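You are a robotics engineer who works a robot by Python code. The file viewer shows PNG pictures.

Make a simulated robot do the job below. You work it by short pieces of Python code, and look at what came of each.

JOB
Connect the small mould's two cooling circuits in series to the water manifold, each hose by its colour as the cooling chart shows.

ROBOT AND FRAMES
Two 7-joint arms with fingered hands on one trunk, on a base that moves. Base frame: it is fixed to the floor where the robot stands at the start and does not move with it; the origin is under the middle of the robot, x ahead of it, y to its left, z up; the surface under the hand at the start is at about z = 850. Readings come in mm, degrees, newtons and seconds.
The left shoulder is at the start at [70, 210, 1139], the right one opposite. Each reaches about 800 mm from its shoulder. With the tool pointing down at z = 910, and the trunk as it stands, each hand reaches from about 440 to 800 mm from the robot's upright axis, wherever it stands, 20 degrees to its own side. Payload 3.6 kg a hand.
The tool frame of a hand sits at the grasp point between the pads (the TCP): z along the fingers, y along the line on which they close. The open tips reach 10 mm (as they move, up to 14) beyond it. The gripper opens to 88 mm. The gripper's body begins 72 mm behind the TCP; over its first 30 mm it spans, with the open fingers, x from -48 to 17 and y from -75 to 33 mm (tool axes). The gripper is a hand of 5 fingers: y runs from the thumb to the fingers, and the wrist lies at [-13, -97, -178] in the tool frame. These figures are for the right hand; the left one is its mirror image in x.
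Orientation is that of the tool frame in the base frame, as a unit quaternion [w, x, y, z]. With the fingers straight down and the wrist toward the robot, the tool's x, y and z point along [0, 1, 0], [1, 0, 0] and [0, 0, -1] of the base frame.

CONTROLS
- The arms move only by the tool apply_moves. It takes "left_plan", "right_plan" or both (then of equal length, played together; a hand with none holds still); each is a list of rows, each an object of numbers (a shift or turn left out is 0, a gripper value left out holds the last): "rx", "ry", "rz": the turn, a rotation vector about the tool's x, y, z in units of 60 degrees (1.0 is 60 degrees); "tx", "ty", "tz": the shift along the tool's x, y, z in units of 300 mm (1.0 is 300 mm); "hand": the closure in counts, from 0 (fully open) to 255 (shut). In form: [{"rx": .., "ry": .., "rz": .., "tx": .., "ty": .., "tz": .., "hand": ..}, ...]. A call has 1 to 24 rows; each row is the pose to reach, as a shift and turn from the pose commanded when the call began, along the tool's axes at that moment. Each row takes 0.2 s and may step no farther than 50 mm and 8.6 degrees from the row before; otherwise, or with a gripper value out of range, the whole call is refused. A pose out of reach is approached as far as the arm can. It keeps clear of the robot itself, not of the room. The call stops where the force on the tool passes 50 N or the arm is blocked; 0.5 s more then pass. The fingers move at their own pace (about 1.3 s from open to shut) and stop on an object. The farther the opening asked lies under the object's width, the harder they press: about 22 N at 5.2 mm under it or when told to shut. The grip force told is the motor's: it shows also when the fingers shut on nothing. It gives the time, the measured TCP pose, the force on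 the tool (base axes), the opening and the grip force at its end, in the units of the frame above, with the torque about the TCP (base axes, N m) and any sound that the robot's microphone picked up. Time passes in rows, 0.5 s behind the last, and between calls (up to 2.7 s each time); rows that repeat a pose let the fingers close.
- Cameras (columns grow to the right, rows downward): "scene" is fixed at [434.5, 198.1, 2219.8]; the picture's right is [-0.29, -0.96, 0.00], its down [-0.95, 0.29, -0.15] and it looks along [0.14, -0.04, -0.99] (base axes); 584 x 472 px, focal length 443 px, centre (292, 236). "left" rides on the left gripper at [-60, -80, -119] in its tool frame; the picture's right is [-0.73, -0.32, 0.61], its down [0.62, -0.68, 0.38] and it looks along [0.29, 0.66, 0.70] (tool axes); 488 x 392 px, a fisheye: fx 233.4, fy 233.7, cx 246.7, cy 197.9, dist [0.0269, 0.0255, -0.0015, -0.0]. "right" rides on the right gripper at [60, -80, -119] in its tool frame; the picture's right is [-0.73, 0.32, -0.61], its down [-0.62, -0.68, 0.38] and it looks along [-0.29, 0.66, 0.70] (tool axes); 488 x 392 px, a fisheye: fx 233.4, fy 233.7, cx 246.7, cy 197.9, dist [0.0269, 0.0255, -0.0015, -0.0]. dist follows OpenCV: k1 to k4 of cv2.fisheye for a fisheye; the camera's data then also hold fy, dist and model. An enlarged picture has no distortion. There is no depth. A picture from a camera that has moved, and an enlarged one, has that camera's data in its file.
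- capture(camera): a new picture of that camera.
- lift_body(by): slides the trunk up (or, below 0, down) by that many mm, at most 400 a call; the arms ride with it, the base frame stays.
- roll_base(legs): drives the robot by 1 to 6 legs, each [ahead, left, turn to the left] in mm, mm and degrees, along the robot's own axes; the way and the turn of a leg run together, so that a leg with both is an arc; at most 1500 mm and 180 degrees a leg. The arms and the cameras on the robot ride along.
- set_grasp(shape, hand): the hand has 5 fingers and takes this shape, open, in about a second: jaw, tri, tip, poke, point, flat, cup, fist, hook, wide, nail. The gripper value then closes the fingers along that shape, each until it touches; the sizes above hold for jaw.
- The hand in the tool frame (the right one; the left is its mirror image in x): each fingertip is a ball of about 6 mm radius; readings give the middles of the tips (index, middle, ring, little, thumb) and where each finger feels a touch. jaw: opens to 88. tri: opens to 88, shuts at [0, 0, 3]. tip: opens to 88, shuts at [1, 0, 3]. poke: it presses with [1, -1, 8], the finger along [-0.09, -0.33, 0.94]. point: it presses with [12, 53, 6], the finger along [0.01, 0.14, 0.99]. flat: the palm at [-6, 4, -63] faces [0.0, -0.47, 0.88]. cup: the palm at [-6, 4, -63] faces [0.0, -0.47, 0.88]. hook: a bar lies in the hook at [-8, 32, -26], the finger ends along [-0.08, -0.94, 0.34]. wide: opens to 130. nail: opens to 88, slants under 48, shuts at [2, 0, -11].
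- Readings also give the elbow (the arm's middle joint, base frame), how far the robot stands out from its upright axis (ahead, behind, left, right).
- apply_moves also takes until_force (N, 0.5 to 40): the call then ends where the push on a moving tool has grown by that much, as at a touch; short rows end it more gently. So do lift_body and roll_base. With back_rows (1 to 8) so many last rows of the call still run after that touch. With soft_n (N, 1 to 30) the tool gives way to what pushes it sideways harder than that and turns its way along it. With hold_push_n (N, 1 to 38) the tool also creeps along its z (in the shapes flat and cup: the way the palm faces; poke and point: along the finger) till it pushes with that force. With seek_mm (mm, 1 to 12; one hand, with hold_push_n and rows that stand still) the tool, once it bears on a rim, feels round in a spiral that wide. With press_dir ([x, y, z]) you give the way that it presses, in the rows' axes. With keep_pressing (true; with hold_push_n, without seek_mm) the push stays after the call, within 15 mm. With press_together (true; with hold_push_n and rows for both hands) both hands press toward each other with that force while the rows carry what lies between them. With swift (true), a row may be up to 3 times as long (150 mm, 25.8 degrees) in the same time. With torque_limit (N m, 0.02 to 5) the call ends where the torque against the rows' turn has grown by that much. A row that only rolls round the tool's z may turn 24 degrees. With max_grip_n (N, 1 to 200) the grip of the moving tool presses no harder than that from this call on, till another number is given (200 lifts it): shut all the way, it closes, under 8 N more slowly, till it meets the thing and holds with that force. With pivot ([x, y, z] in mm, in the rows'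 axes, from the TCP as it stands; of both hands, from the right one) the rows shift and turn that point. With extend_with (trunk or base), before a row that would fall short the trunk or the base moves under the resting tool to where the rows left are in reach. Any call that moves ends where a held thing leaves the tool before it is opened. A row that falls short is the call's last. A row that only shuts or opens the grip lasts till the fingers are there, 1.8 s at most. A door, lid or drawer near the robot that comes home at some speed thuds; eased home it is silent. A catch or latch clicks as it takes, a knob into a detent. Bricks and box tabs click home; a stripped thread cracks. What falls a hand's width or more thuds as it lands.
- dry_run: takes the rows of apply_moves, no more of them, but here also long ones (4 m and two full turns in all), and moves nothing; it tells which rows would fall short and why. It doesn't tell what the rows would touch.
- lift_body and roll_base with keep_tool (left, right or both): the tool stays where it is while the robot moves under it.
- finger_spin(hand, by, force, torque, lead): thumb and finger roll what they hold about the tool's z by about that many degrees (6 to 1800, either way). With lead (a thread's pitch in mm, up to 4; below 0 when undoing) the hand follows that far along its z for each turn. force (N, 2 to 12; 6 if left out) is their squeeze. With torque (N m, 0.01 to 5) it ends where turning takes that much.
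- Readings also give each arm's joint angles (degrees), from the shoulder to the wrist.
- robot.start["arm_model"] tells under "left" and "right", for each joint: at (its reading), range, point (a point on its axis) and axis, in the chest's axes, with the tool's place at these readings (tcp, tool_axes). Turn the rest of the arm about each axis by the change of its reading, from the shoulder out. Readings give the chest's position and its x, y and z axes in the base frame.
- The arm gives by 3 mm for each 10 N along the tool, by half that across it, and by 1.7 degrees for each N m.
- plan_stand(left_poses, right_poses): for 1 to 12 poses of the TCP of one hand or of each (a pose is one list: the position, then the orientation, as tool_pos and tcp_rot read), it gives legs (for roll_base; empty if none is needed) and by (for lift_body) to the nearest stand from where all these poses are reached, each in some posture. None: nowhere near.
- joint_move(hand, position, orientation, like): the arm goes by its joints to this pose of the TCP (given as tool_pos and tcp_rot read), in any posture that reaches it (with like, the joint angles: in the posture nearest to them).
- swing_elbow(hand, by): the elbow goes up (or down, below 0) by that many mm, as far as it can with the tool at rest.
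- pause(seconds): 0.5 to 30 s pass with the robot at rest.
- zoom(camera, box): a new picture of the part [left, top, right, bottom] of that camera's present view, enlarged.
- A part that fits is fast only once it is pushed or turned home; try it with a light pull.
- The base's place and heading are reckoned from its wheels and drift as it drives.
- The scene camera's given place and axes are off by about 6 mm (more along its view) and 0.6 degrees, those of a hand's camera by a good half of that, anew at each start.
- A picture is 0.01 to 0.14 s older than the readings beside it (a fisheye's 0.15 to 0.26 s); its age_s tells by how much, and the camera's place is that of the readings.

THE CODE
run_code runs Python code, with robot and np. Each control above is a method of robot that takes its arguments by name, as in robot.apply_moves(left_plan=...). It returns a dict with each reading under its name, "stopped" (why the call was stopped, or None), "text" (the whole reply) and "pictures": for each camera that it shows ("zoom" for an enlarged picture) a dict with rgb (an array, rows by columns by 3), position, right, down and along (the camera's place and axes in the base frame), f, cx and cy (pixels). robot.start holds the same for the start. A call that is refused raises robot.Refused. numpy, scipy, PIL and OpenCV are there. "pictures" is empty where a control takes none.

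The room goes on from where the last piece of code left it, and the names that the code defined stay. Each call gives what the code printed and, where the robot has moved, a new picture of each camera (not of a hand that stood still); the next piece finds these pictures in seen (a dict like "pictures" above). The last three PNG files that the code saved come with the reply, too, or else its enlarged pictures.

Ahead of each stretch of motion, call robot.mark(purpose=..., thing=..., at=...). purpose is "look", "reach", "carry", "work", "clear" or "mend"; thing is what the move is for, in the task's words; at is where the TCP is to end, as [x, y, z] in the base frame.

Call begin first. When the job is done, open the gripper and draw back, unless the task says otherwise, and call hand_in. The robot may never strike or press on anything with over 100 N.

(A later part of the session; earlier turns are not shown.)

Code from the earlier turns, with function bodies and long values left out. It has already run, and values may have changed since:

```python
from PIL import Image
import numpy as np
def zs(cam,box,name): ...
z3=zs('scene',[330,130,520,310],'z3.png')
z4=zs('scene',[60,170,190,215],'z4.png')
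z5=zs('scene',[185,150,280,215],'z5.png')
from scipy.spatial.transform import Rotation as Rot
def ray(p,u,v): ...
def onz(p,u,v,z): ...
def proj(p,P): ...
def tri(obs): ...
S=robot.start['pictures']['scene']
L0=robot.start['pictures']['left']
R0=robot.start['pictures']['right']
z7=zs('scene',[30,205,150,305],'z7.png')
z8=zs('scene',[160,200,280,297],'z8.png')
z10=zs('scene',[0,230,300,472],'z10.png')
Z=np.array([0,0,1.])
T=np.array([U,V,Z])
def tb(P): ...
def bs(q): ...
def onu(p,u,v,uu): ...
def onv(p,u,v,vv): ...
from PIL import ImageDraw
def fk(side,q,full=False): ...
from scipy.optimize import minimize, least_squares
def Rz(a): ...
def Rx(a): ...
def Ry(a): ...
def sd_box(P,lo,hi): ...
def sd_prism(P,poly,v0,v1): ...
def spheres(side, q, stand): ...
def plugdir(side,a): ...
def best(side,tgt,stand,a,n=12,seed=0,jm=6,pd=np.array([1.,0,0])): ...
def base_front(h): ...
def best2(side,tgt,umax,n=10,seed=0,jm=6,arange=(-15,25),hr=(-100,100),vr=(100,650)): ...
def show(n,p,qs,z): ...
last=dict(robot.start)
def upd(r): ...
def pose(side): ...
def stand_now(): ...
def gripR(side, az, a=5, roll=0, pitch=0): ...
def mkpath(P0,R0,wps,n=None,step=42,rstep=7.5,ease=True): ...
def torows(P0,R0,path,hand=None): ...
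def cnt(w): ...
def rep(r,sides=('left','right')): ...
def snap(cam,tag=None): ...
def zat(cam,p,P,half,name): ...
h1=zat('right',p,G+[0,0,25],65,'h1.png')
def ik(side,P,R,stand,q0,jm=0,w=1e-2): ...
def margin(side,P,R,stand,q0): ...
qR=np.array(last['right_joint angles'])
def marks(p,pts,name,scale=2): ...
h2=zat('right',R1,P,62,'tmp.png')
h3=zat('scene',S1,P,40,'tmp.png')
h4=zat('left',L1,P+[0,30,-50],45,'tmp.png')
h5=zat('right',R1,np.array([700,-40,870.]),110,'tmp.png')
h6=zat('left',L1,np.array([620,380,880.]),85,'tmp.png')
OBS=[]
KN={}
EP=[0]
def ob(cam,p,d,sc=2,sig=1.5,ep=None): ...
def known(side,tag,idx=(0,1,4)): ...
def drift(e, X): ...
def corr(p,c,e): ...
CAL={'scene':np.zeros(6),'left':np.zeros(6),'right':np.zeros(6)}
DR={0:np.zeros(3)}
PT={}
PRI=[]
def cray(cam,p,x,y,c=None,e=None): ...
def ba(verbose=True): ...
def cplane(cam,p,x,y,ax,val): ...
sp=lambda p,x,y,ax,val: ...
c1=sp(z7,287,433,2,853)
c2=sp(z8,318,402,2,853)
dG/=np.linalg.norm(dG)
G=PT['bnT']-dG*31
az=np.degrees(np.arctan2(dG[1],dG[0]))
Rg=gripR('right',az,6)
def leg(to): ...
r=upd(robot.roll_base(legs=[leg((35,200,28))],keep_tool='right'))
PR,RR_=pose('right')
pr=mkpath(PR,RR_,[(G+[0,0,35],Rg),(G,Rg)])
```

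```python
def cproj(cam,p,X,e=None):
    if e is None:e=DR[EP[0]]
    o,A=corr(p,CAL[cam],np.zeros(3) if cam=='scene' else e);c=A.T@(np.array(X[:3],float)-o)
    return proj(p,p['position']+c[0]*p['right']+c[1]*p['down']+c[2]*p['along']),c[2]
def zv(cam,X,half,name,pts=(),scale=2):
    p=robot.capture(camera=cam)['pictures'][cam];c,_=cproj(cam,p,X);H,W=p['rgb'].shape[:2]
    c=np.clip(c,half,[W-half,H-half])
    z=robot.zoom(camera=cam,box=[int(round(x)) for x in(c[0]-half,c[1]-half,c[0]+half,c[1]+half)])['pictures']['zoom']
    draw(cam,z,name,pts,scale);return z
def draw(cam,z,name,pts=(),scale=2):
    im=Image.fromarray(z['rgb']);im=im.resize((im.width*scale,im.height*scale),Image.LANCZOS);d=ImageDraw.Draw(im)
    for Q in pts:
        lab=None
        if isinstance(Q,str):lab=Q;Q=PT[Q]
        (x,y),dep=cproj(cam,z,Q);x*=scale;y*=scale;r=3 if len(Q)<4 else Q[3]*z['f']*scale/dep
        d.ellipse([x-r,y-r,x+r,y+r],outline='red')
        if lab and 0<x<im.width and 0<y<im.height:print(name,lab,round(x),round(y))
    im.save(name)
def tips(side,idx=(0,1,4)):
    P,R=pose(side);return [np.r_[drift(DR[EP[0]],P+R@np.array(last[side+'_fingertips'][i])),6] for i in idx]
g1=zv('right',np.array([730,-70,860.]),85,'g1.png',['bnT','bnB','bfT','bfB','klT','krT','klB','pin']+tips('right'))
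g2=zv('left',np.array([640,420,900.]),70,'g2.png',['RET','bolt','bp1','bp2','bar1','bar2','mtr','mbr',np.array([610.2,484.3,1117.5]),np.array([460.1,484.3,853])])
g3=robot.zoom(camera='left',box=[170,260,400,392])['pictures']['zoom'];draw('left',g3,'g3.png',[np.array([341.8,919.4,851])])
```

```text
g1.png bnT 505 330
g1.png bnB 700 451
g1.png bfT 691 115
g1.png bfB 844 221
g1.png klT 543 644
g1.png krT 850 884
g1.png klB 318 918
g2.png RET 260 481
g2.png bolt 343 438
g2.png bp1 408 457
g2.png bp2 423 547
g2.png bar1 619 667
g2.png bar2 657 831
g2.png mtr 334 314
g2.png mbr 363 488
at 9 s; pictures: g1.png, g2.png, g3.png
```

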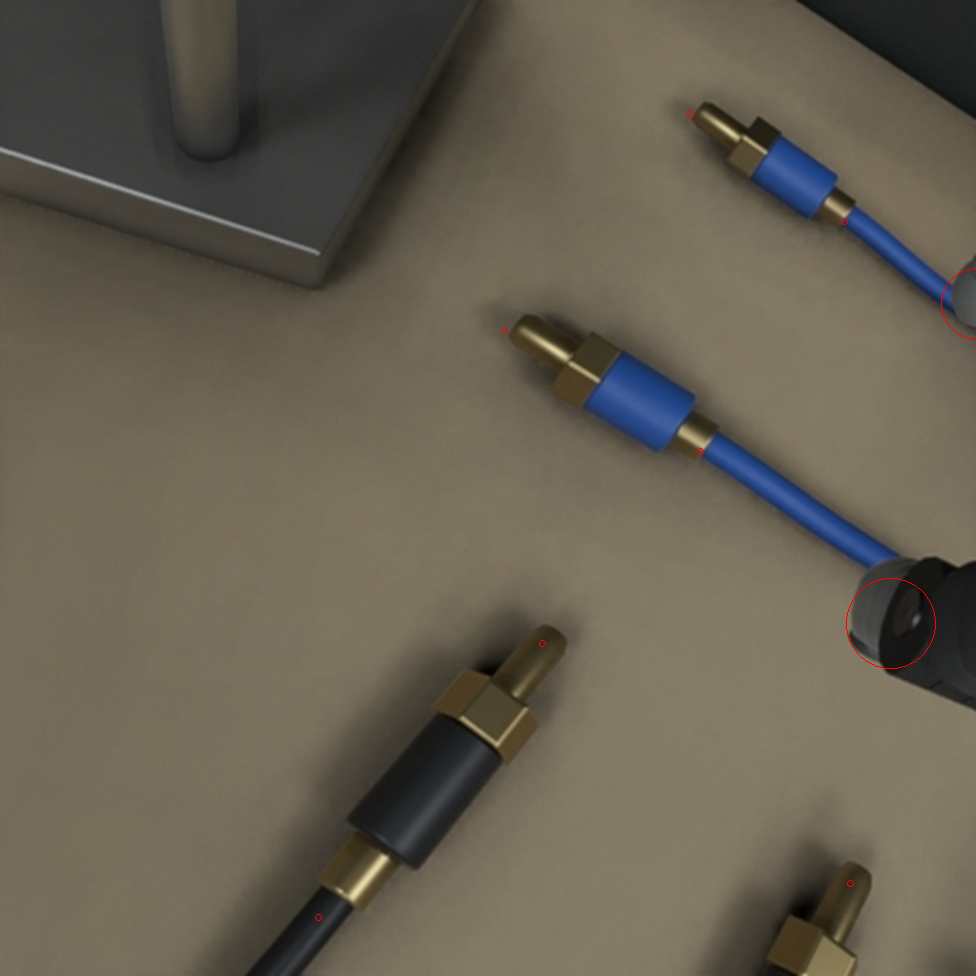

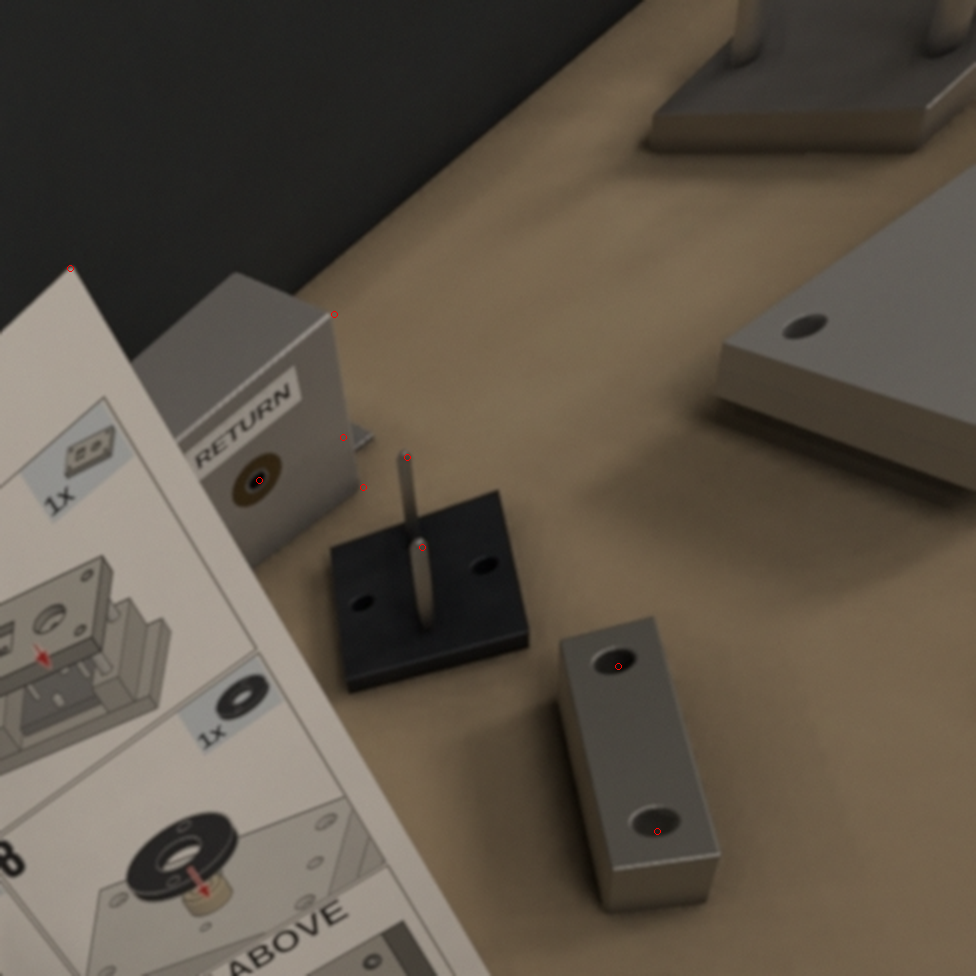

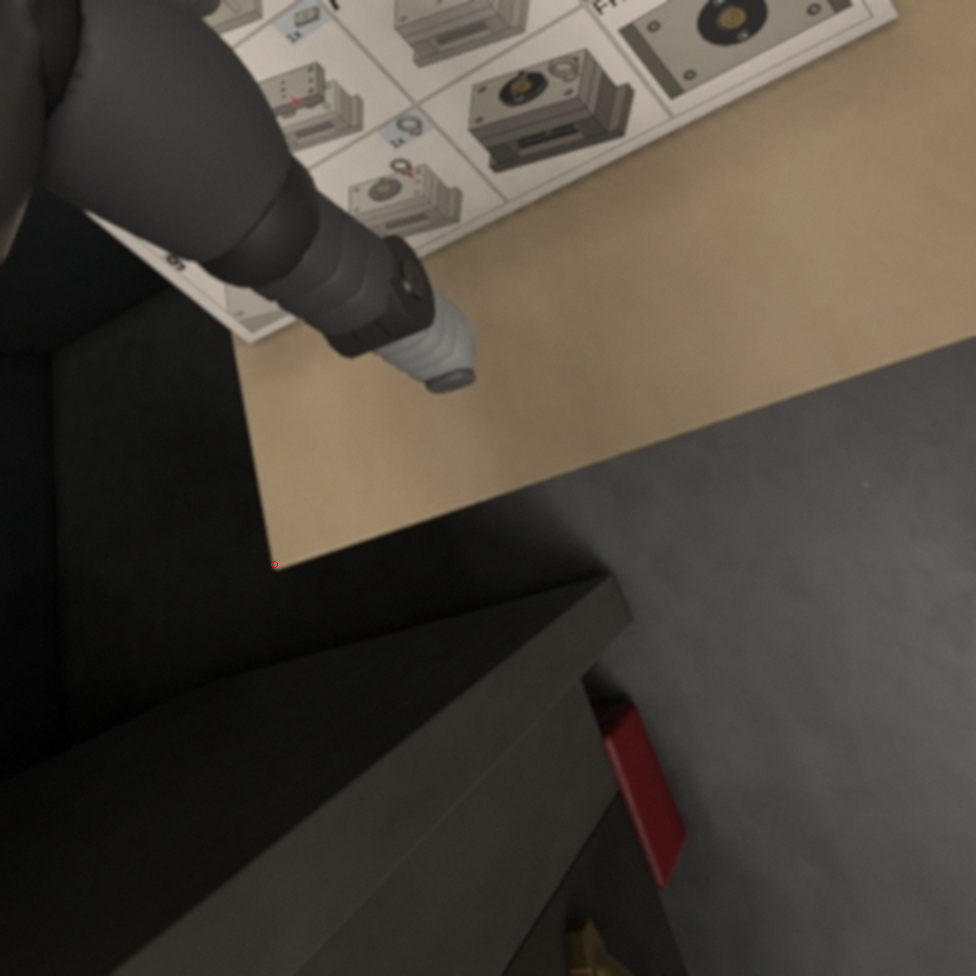

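```python
ob('right',g1,{'bnT':(516,323),'bnB':(711,445),'bfT':(699,108),'bfB':(849,215),'klT':(554,629),'krT':(856,867),'klB':(338,900)},sig=1)
ob('left',g2,{'RET':(257,479),'bp1':(405,453),'bp2':(419,542),'bar1':(614,661),'bar2':(655,821),'mtr':(331,313),'mbr':(359,485),'ctr':(71,267)},sig=1)
ob('scene',z8,{'ctr':(217,93),'cbr':(318,402)},sc=1,sig=1.2);ob('scene',z7,{'cbl':(287,433)},sc=1,sig=1.2)
ob('left',g3,{'cbr':(899,17),'cbl':(252,342),'tfl':(277,570),'rk1':(610,574),'rk2':(633,619),'rk3':(634,704),'rk4':(686,836)},sig=1.2)
ob('scene',z10,{'tfl':(165,208),'rk1':(277,238),'rk2':(277,258),'rk3':(263,290),'rk4':(263,342)},sc=1,sig=1.2)
ba()
for k in ['bnT','bnB','RET','ctr','cbr','cbl','tfl','rk1','rk2','rk3','rk4']:print(k,PT[k])
def line3(a,b):
    n=[];o=[]
    for cam,p,q1,q2 in(a,b):
        o1,d1=cray(cam,p,*q1);_,d2=cray(cam,p,*q2);n.append(np.cross(d1,d2));o.append(o1)
    return [np.linalg.solve(np.array([n[0],n[1],Z]),[n[0]@o[0],n[1]@o[1],z]) for z in(0,500,1000,1500)]
print(line3(('left',g3,(305,287),(54,488)),('scene',z10,(277,238),(0,265))))
print(line3(('left',g3,(316,309),(145,488)),('scene',z10,(277,258),(0,332))))
def odo(X):
    e=DR[EP[0]];return Rz(-e[2])@(np.array(X,float)-np.array([500+e[0],400+e[1],0]))+np.array([500,400,0])
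def rpose(side):
    P,R=pose(side);e=DR[EP[0]];return drift(e,P),Rz(e[2])@R
def rstand():
    s=stand_now();e=DR[EP[0]];p=drift(e,np.array([s[0],s[1],0]));return np.array([p[0],p[1],s[2]+e[2],s[3]])
def go(side,wps,hand=None,n=None,step=42,rstep=7.5,ease=True,check=True,run=True,extra=0,**kw):
    P0,R0=rpose(side);path=mkpath(P0,R0,wps,n=n,step=step,rstep=rstep,ease=ease);path+=[path[-1]]*extra
    if isinstance(hand,tuple):hand=np.linspace(hand[0],hand[1],len(path))
    rows=torows(P0,R0,path,hand)
    if check:
        t=robot.dry_run(**{side+'_plan':rows})['text']
        if 'every row is in reach' not in t or not run:
            print(len(rows),t.split('\n')[0])
            if 'every row is in reach' not in t: raise RuntimeError('not in reach')
            return
    r=upd(robot.apply_moves(**{side+'_plan':rows},**kw));rep(r,(side,));print(' room',rpose(side)[0],[l for l in r['text'].split('\n') if any(w in l for w in('sound','touch','short','click','seek','sank','heard'))]);return r
def mark(purpose,thing,X): robot.mark(purpose=purpose,thing=thing,at=bs(odo(X)).tolist())
dG=(PT['bnT']-PT['bnB']);dG[2]=0;dG/=np.linalg.norm(dG);G=PT['bnT']-dG*31;G[2]=860;az=np.degrees(np.arctan2(dG[1],dG[0]));Rg=gripR('right',az,6);print(G,az)
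mark('reach','blue hose plug',G)
r=go('right',[(G+[0,0,45],Rg),(G+[0,0,22],Rg)],hand=cnt(32),step=25)
g4=zv('right',G+[0,0,10],60,'g4.png',['bnT','bnB']+tips('right'));print(last['right_fingertips'])
```

```text
{'scene': [0.18, 2.47, 2.24, -0.27, -0.37, -0.22], 'left': [-1.57, -1.76, 3.27, -0.29, -0.13, -0.06], 'right': [0.38, -3.19, 0.6, 0.3, -0.15, -0.02]} {0: [0.0, 0.0, 0.0], 1: [-2.22, 1.18, -0.09]}
rms 0.5076400260741013 bad []
bnT [742.5 -44.3 855.6]
bnB [737.1 -94.9 858.5]
RET [730.4 404.6 901.2]
ctr [ 609.8  484.8 1116.6]
cbr [459.3 483.9 857.8]
cbl [457.5 903.8 852.9]
tfl [338.5 922.6 847.8]
rk1 [229.  965.1 226.8]
rk2 [ 171.7 1010.1  100. ]
rk3 [ 103.4 1043.2  113.1]
rk4 [ -39.6 1097.8  -20.5]
[array([ 210.3, 1034. ,    0. ]), array([250. , 897.9, 500. ]), array([ 289.7,  761.8, 1000. ]), array([ 329.4,  625.7, 1500. ])]
[array([ 163.9, 1031.8,    0. ]), array([202.7, 932.1, 500. ]), array([ 241.5,  832.5, 1000. ]), array([ 280.4,  732.9, 1500. ])]
[739.2 -75.2 860. ] 83.83806576371148
t 11.7 stopped None stand [  34.2  197.8   28.  1140.1]
right P [742.1 -75.6 883.3] F [ 0.5 -0.8 -0.2] w 30.3 g 0.1 q [-42.4, 98.2, 21.0, 86.2, 72.5, -36.8, 51.3]
 room [739.2 -74.8 883.3] []
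g4.png bnT 166 315
g4.png bnB 599 582
[[6.7, 21.9, 2.9], [-8.2, 21.8, 4.1], [-21.8, -5.9, -46.0], [-30.0, -7.1, -52.3], [0.1, -23.6, 2.9]]
at 12 s; pictures: scene, right, g4.png
```

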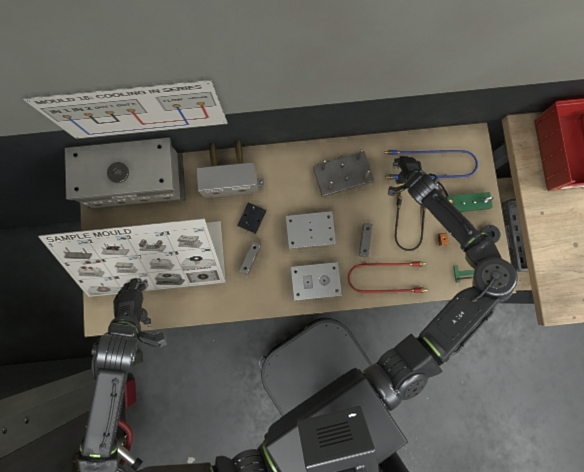

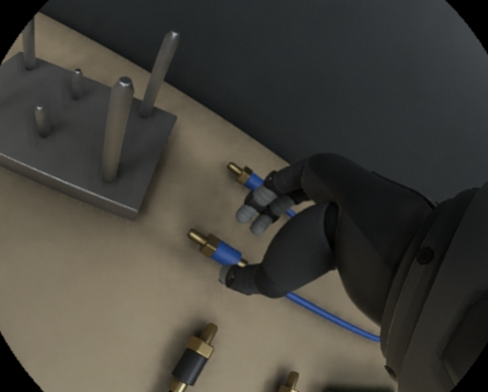

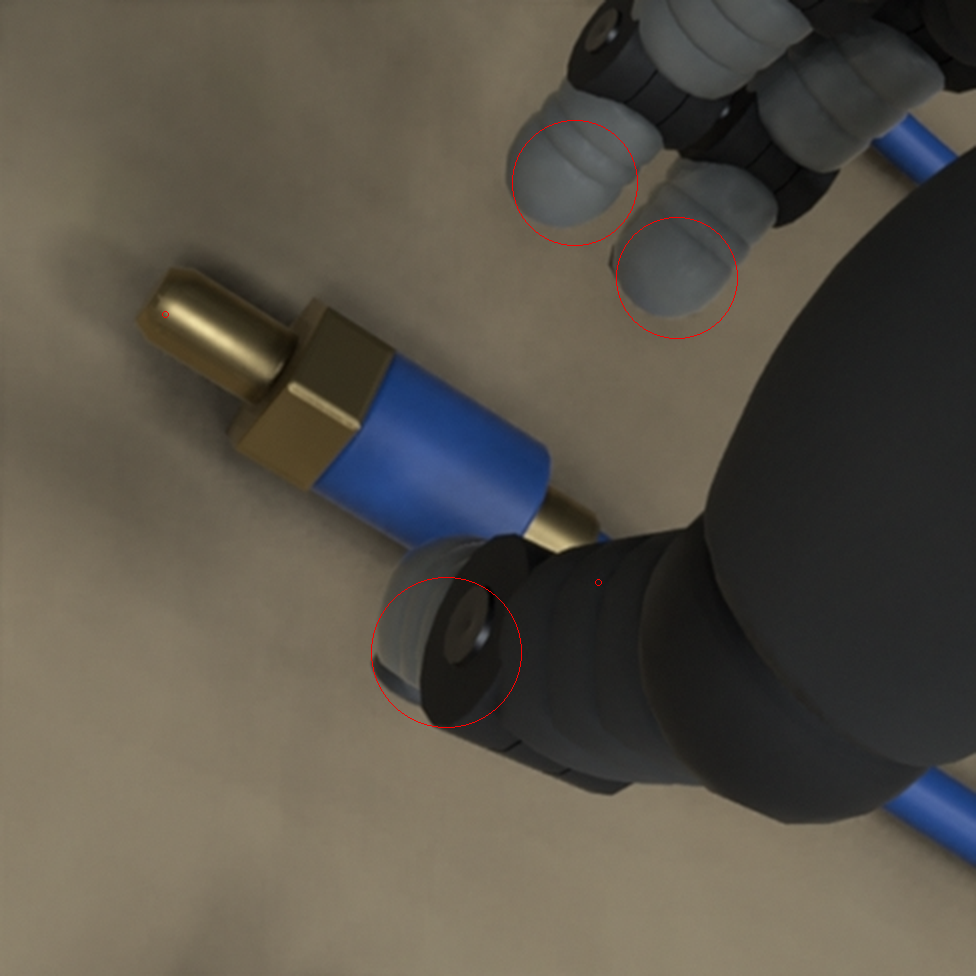

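```python
P,R=pose('right');print(R.T@(T@g4['position']-P))
def creep(side,dvec,dist,fast=0,f=2.5,fine=1.2,**kw):
    P0,R0=rpose(side);dvec=np.array(dvec,float);s=[]
    if fast>0:s=list(np.linspace(0,fast,int(np.ceil(fast/5))+1)[1:])
    s+=list(np.arange(fast+fine,dist+1e-6,fine))
    rows=torows(P0,R0,[(P0+dvec*x,R0) for x in s[:24]])
    r=upd(robot.apply_moves(**{side+'_plan':rows},until_force=f,**kw));rep(r,(side,));print(' room',rpose(side)[0],extra(r));return r
def extra(r): return [l for l in r['text'].split('\n') if not any(l.startswith(k) for k in('time','left_tool','left_tcp','left_con','left_wr','left_wi','left_gr','left_sh','left_fingertips','left_jo','left_el','right_tool','right_tcp','right_con','right_wr','right_wi','right_gr','right_sh','right_fingertips','right_jo','right_el','trunk','robot x','stands','chest'))]
r=creep('right',[0,0,-1],26,fast=17,f=2.5)
```

```text
[  59.9  -79.1 -116.7]
t 14.3 stopped stopped in row 11 (right hand): the force on the tool changed by as much as was asked; the commanded pose now lies on the row's line, as far along as the tool got stand [  34.2  197.8   28.  1140. ]
right P [743.5 -73.9 860.8] F [-0.9  0.9  0. ] w 31.7 g 0.1 q [-47.8, 101.1, 20.2, 84.8, 72.0, -31.3, 55.2]
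 room [740.6 -73.1 860.8] ['right_touch: [-, [-10.1, 19.5, 9.2], -, -, -]', "right joints allow a turn about the tool's z of: [80.0, -10.0]", "stopped in row 11 (right hand): the force on the tool changed by as much as was asked; the commanded pose now lies on the row's line, as far along as the tool got"]
at 14 s; pictures: scene, right
```

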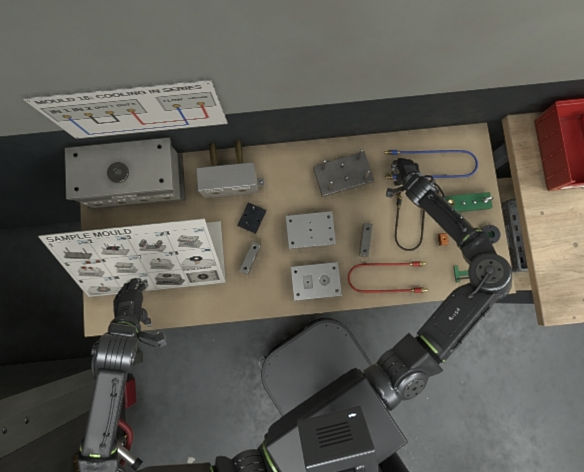

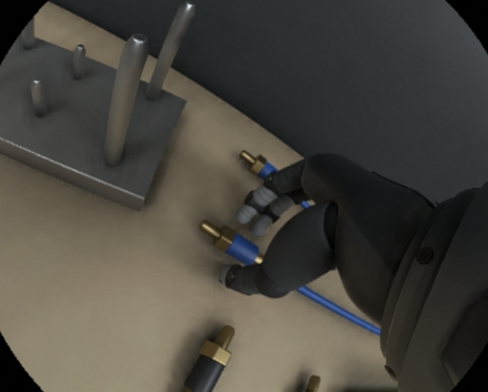

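```python
g5=zv('right',G+[0,0,0],55,'g5.png',['bnT','bnB']+tips('right'))
r=upd(robot.apply_moves(right_plan=[dict(hand=255)]));rep(r,('right',));print(extra(r),last['right_fingertips'])
g6=zv('right',G+[0,0,0],55,'g6.png',['bnT','bnB']+tips('right'))
```

```text
g5.png bnT 152 254
g5.png bnB 674 584
t 16.2 stopped None stand [  34.   197.9   28.  1140.1]
right P [742.7 -73.2 861.7] F [ 0.1 -0.7  1.6] w 10.8 g 21.9 q [-47.6, 100.9, 20.1, 84.9, 72.0, -31.5, 55.1]
['left_mean force: [0.0, 0.0, 0.27]', 'right_mean force: [0.08, 0.11, 1.37]', 'right_touch: [[7.4, 9.1, 1.3], [-6.8, 8.4, 0.8], -, -, [0.1, -8.9, 3.8]]', "right joints allow a turn about the tool's z of: [80.0, -10.0]"] [[6.8, 11.9, 4.3], [-8.2, 11.2, 1.3], [-21.0, -5.2, -51.0], [-29.9, -7.2, -56.0], [-0.2, -11.9, 1.8]]
g6.png bnT 151 262
g6.png bnB 676 595
at 16 s; pictures: scene, right, g5.png, g6.png
```

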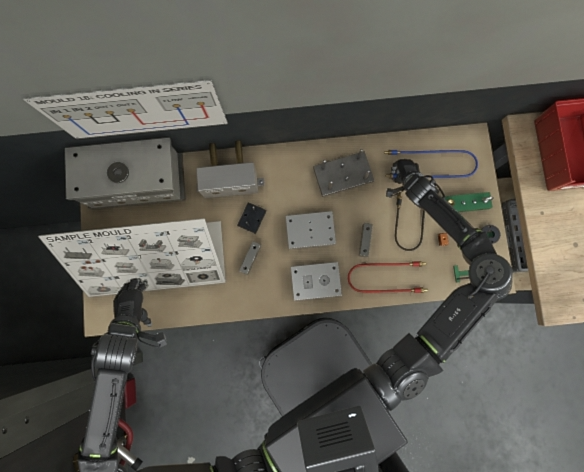

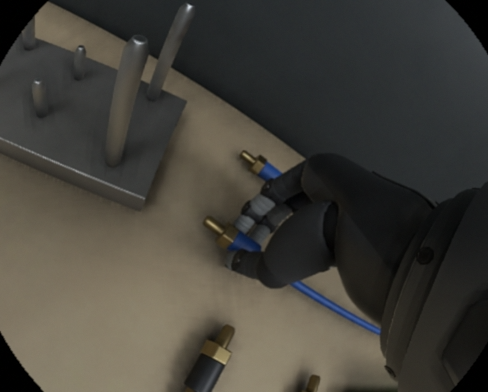

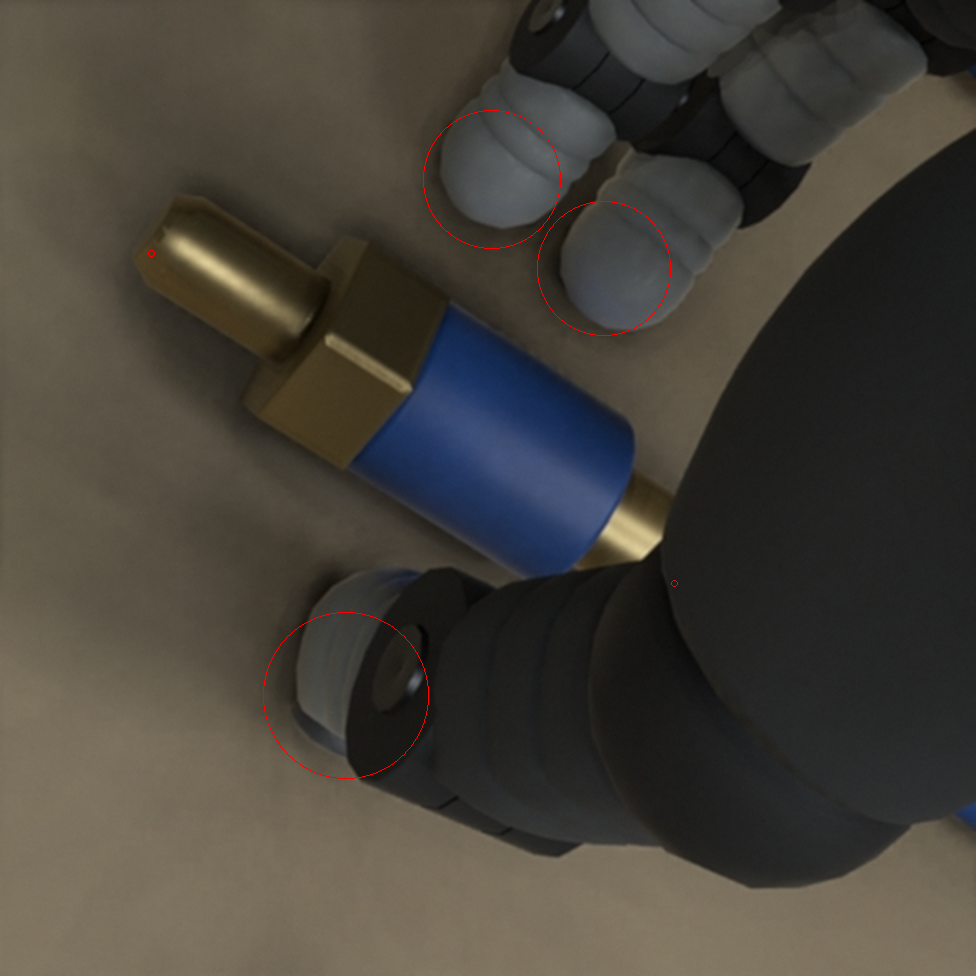

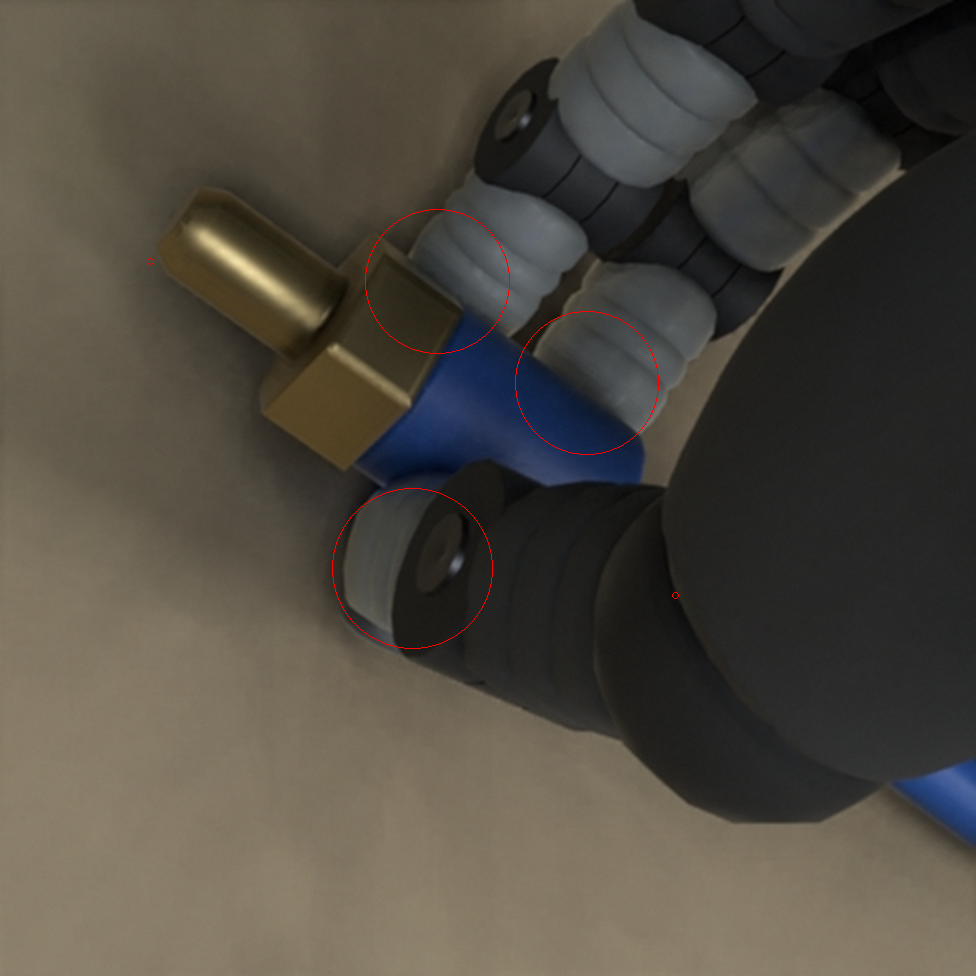

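```python
mark('carry','blue hose',[715,484,902])
r=upd(robot.lift_body(by=255));rep(r);print(extra(r))
g7=zv('scene',np.array([760,-170,980.]),75,'g7.png')
g8=zv('right',rpose('right')[0],55,'g8.png',tips('right'))
```

```text
t 20.0 stopped None stand [  35.1  197.7   28.  1391.9]
left P [ 417.2  633.4 1399.2] F [0.7 0.5 0.5] w 87.8 g 0.1 q [128.8, 52.8, -107.7, 99.5, 100.0, -65.8, 24.8]
right P [ 743.7  -74.4 1115.9] F [ 0.1  0.  -1.2] w 10.7 g 22.0 q [-47.3, 100.7, 20.1, 84.9, 72.0, -31.7, 54.8]
['right_touch: [[6.6, 9.1, 2.1], [-9.0, 8.2, 1.5], -, -, [-0.7, -8.8, 2.5]]']
at 20 s; pictures: scene, right, left, g7.png, g8.png
```

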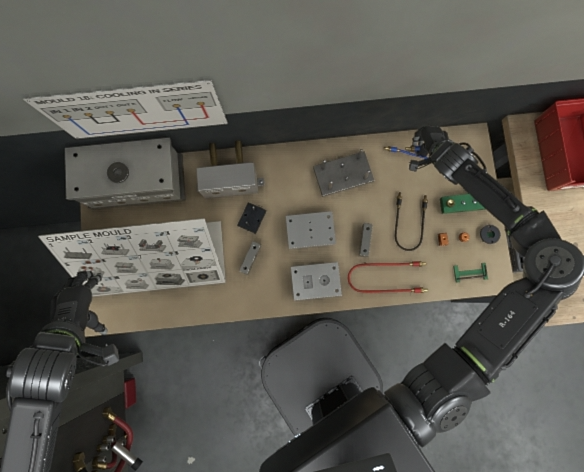

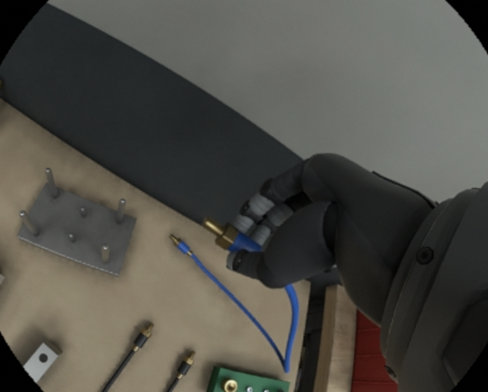

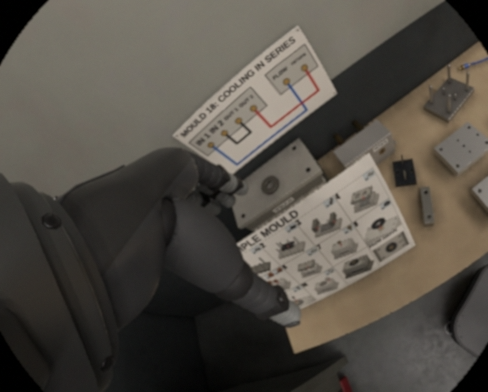

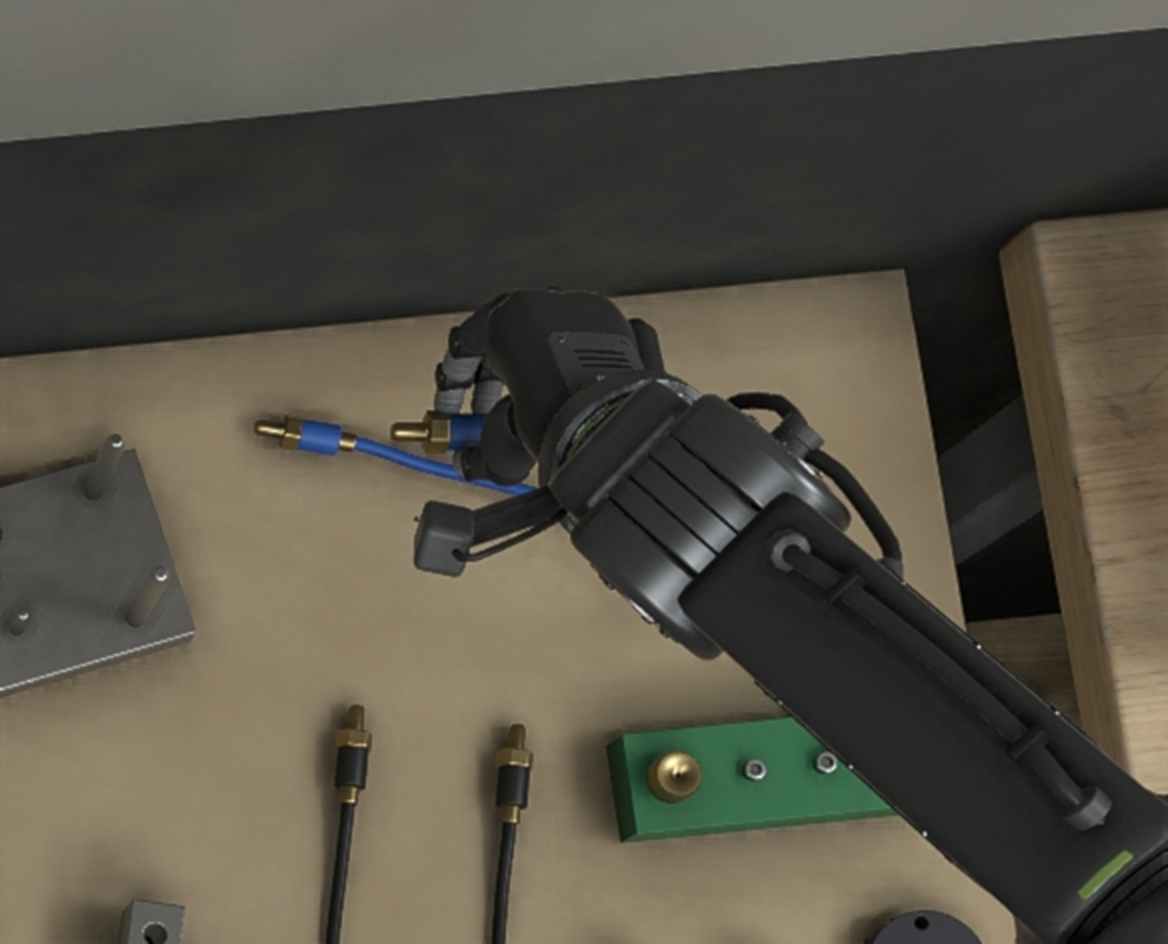

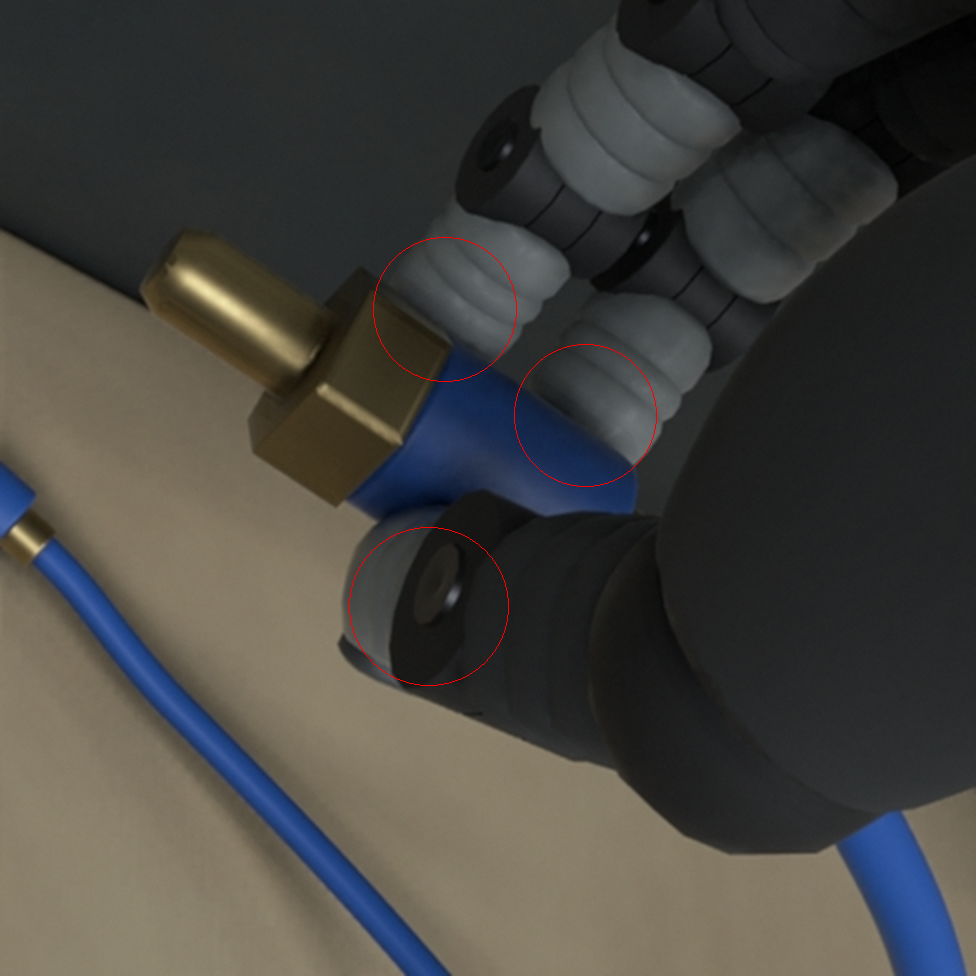

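```python
def zb(cam,box,name,pts=(),scale=2):
    z=robot.zoom(camera=cam,box=box)['pictures']['zoom'];draw(cam,z,name,pts,scale);return z
a1=zb('right',[160,210,342,392],'a1.png')
a2=zb('left',[408,10,488,130],'a2.png')
a3=zb('left',[220,120,400,260],'a3.png')
```

```text
at 20 s; pictures: a1.png, a2.png, a3.png
```

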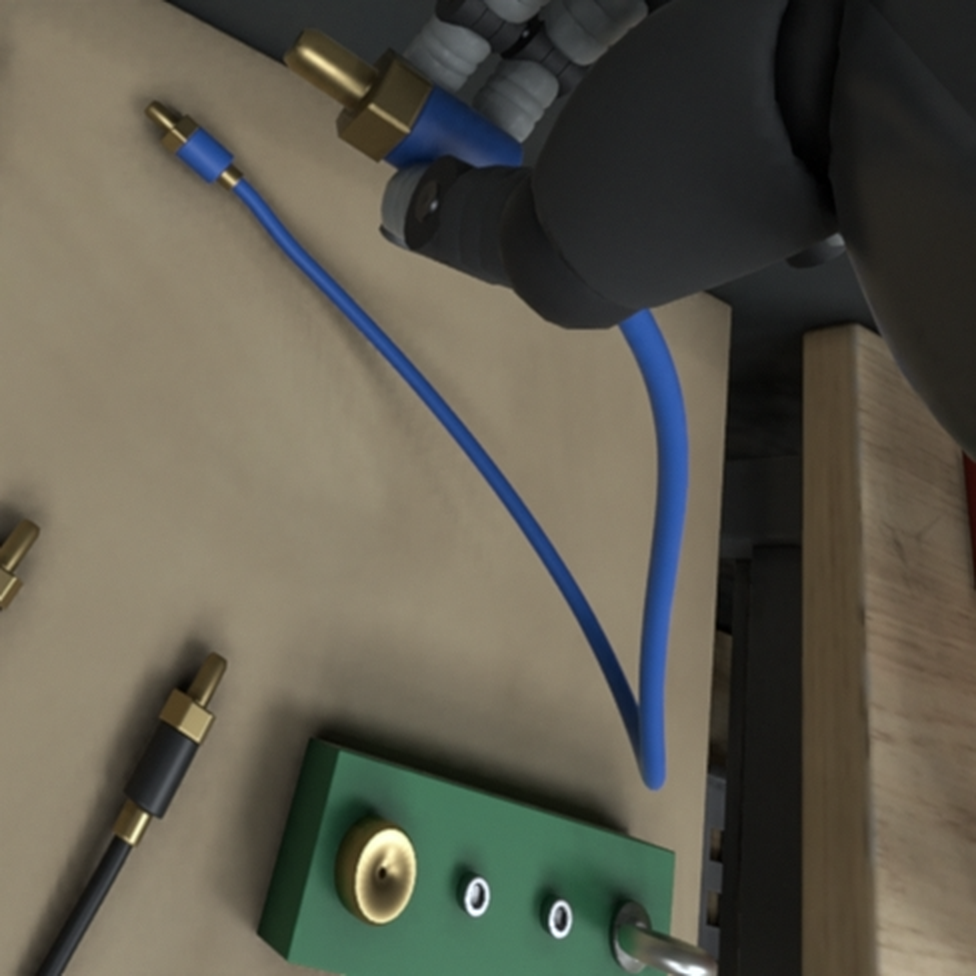

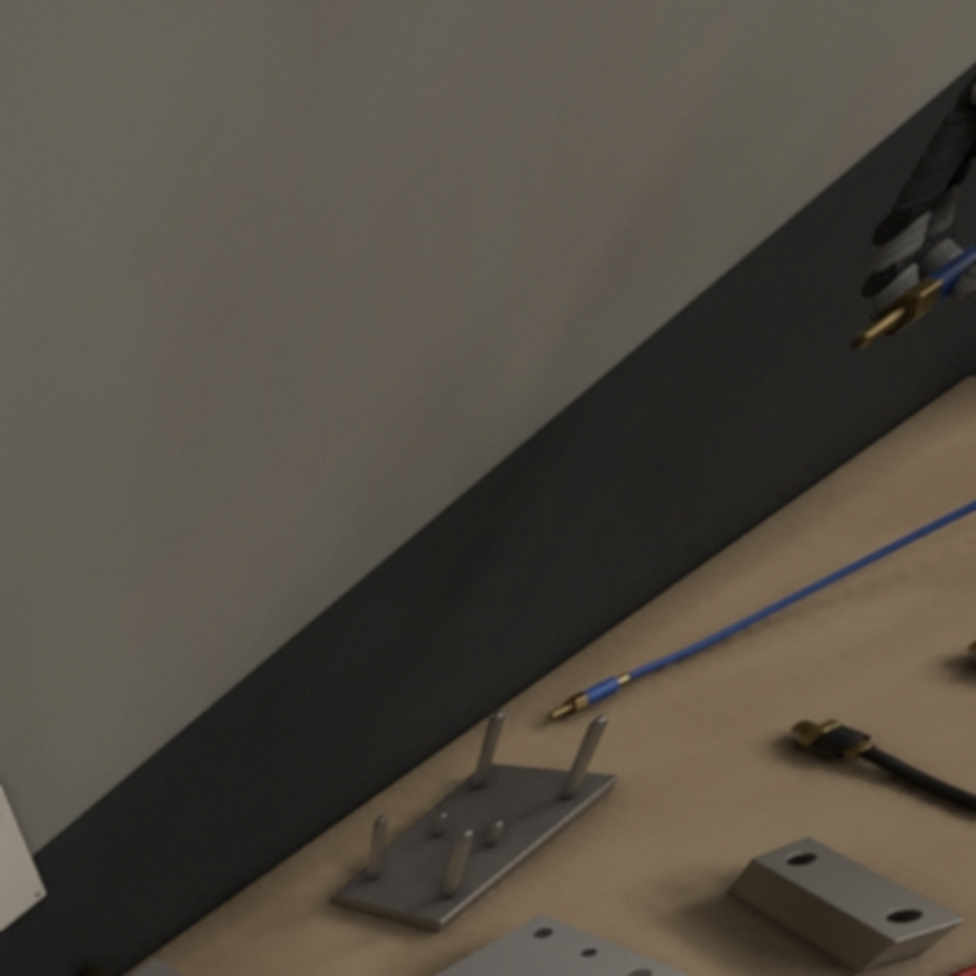

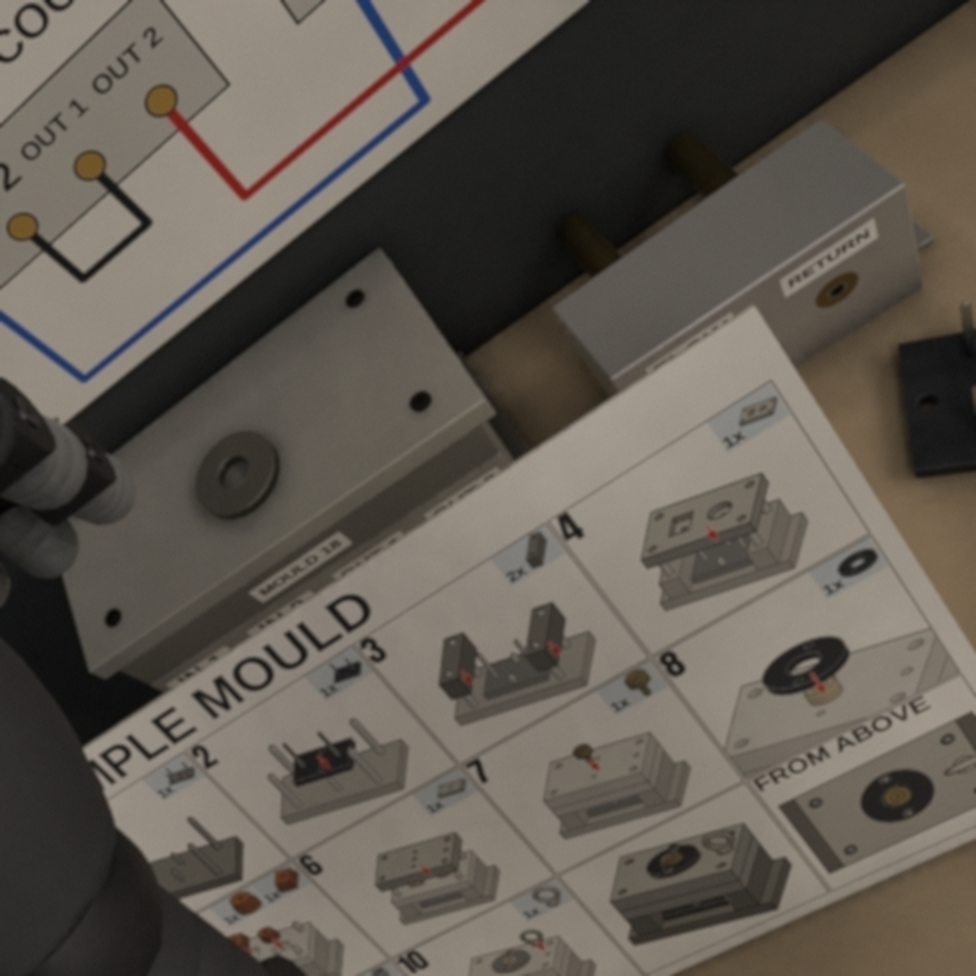

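```python
def rob(x,y,dz):
    s=rstand();return Rz(s[2])@np.array([x,y,dz])+np.array([s[0],s[1],s[3]])
def go2(wl,wr,hl=None,hr=None,run=True,step=42,rstep=7.5,n=None,**kw):
    PL,RL=rpose('left');PR,RR=rpose('right')
    n=n or max(len(mkpath(PL,RL,wl,step=step,rstep=rstep)),len(mkpath(PR,RR,wr,step=step,rstep=rstep)))
    f=lambda h:np.linspace(h[0],h[1],n) if isinstance(h,tuple) else h
    rl=torows(PL,RL,mkpath(PL,RL,wl,n=n),f(hl));rr=torows(PR,RR,mkpath(PR,RR,wr,n=n),f(hr))
    t=robot.dry_run(left_plan=rl,right_plan=rr)['text']
    if 'every row is in reach' not in t or not run:
        print(n,[l for l in t.split('\n') if 'fingertips' not in l]);return
    r=upd(robot.apply_moves(left_plan=rl,right_plan=rr,**kw));rep(r);print(' room',rpose('left')[0],rpose('right')[0],extra(r));return r
hold1=dict(P=rpose('right'),a1=a1,a2=a2,g7=g7,e=DR[1].copy())
s=rstand()
for yaw in(-50,-70):
  for roll in(0,-25):
    go2([(rob(470,110,-20),gripR('left',s[2]-90+yaw,0,roll))],[(np.array([765,-70,1400.]),gripR('right',84,6,roll))],run=False)
    print(ik('left',rob(470,110,-20),gripR('left',s[2]-90+yaw,0,roll),s,np.array(last['left_joint angles'])))
print(margin('right',np.array([765,-70,1400.]),gripR('right',84,6,-25),s,np.array(last['right_joint angles'])))
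```

```text
8 ['every row is in reach']
(array([ 123.9,   50.3, -102. ,  111.7,  107.9,  -59.4,   12. ]), np.float64(0.0007586647524625873))
8 ['every row is in reach']
(array([ 120.6,   65.3, -104.5,  125.8,   92.6,  -33.1,   17.6]), np.float64(0.0019429257326506089))
8 ['every row is in reach']
(array([116.3,  49.5, -95. , 104.5, 119.7, -64.4, -15.2]), np.float64(0.0023488240765990537))
8 ['every row is in reach']
(array([104.8,  63.3, -89.1, 113.6, 126.6, -42.3, -27.7]), np.float64(0.004849942794365708))
(38.2, [10.0, 109.0, -6.0, 94.0, 67.0, -43.0, 55.0], 586)
at 20 s; pictures: scene
```

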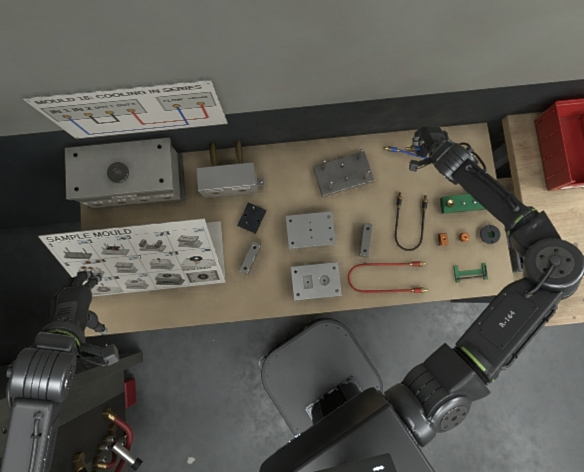

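```python
s=rstand()
r=go2([(rob(490,20,-20),gripR('left',s[2]-90-50,0,-10))],[(np.array([765,-70,1400.]),gripR('right',84,6,-20))],n=11)
print(last['left_elbow'],last['stands out'])
b1=zv('left',np.array([780,-130,1150.]),100,'b1.png')
```

```text
t 24.2 stopped None stand [  36.1  198.1   28.  1393.1]
left P [ 457.3  447.  1371.2] F [ 0.6  0.  -0.3] w 87.8 g 0.0 q [120.9, 40.8, -101.3, 112.2, 95.3, -46.3, 26.8]
right P [ 766.2  -70.1 1398.9] F [ 0.7 -0.2 -0.7] w 10.1 g 21.9 q [-14.1, 94.5, 35.0, 91.9, 64.0, -61.7, 42.2]
 room [ 455.1  448.2 1371.2] [ 763.3  -69.3 1398.9] ['right_touch: [[6.3, 8.0, 1.1], [-7.1, 8.0, 2.2], -, -, [0.0, -7.9, 2.6]]', "left joints allow a turn about the tool's z of: [80.0, -130.0]", "right joints allow a turn about the tool's z of: [100.0, -80.0]"]
[232.1, 645.3, 1517.8] [557.0, 267.0, 453.0, 629.0]
at 25 s; pictures: scene, right, left, b1.png
```

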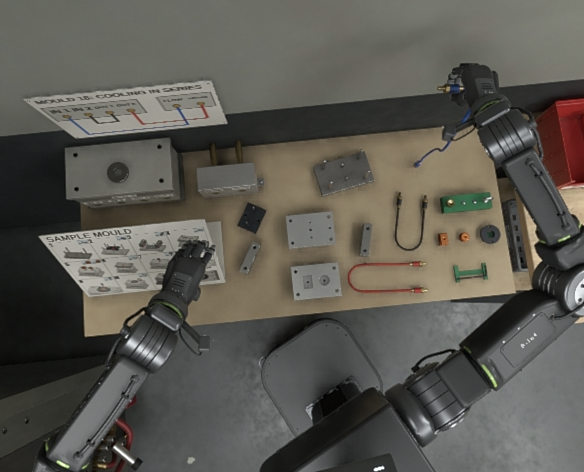

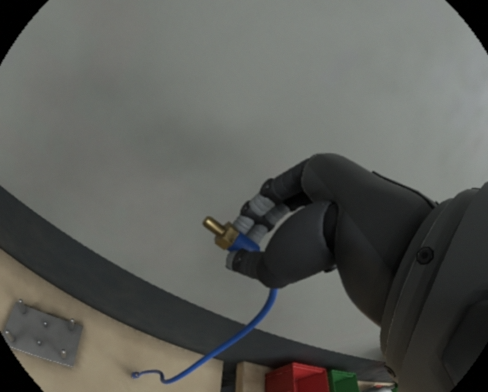

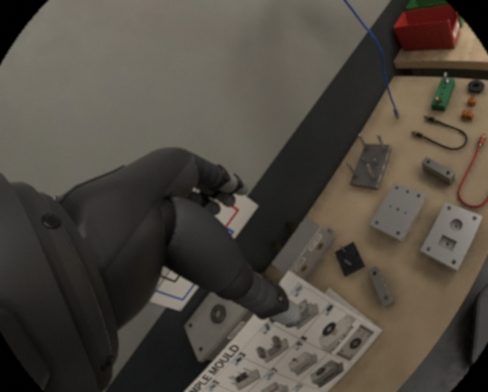

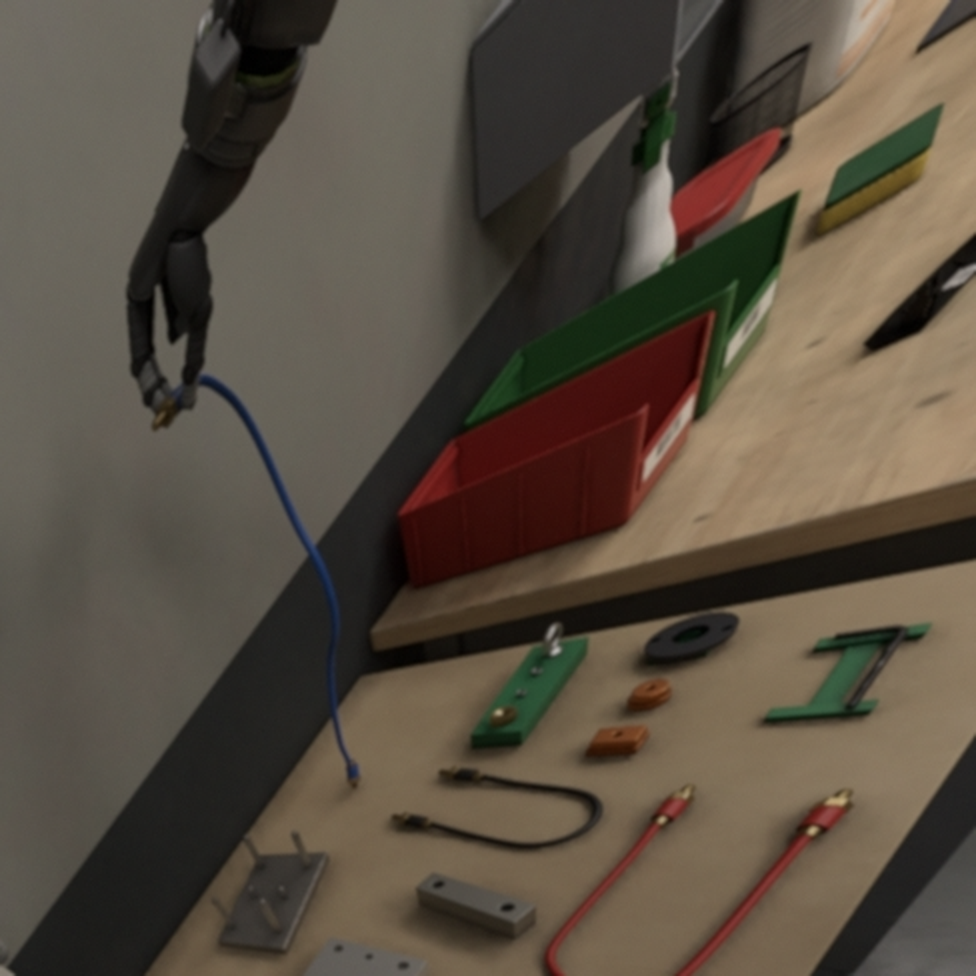

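```python
b2=zb('scene',[395,70,505,180],'b2.png')
b3=zb('right',[110,270,290,392],'b3.png')
b4=zb('left',[365,70,425,130],'b4.png')
```

```text
at 25 s; pictures: b2.png, b3.png, b4.png
```

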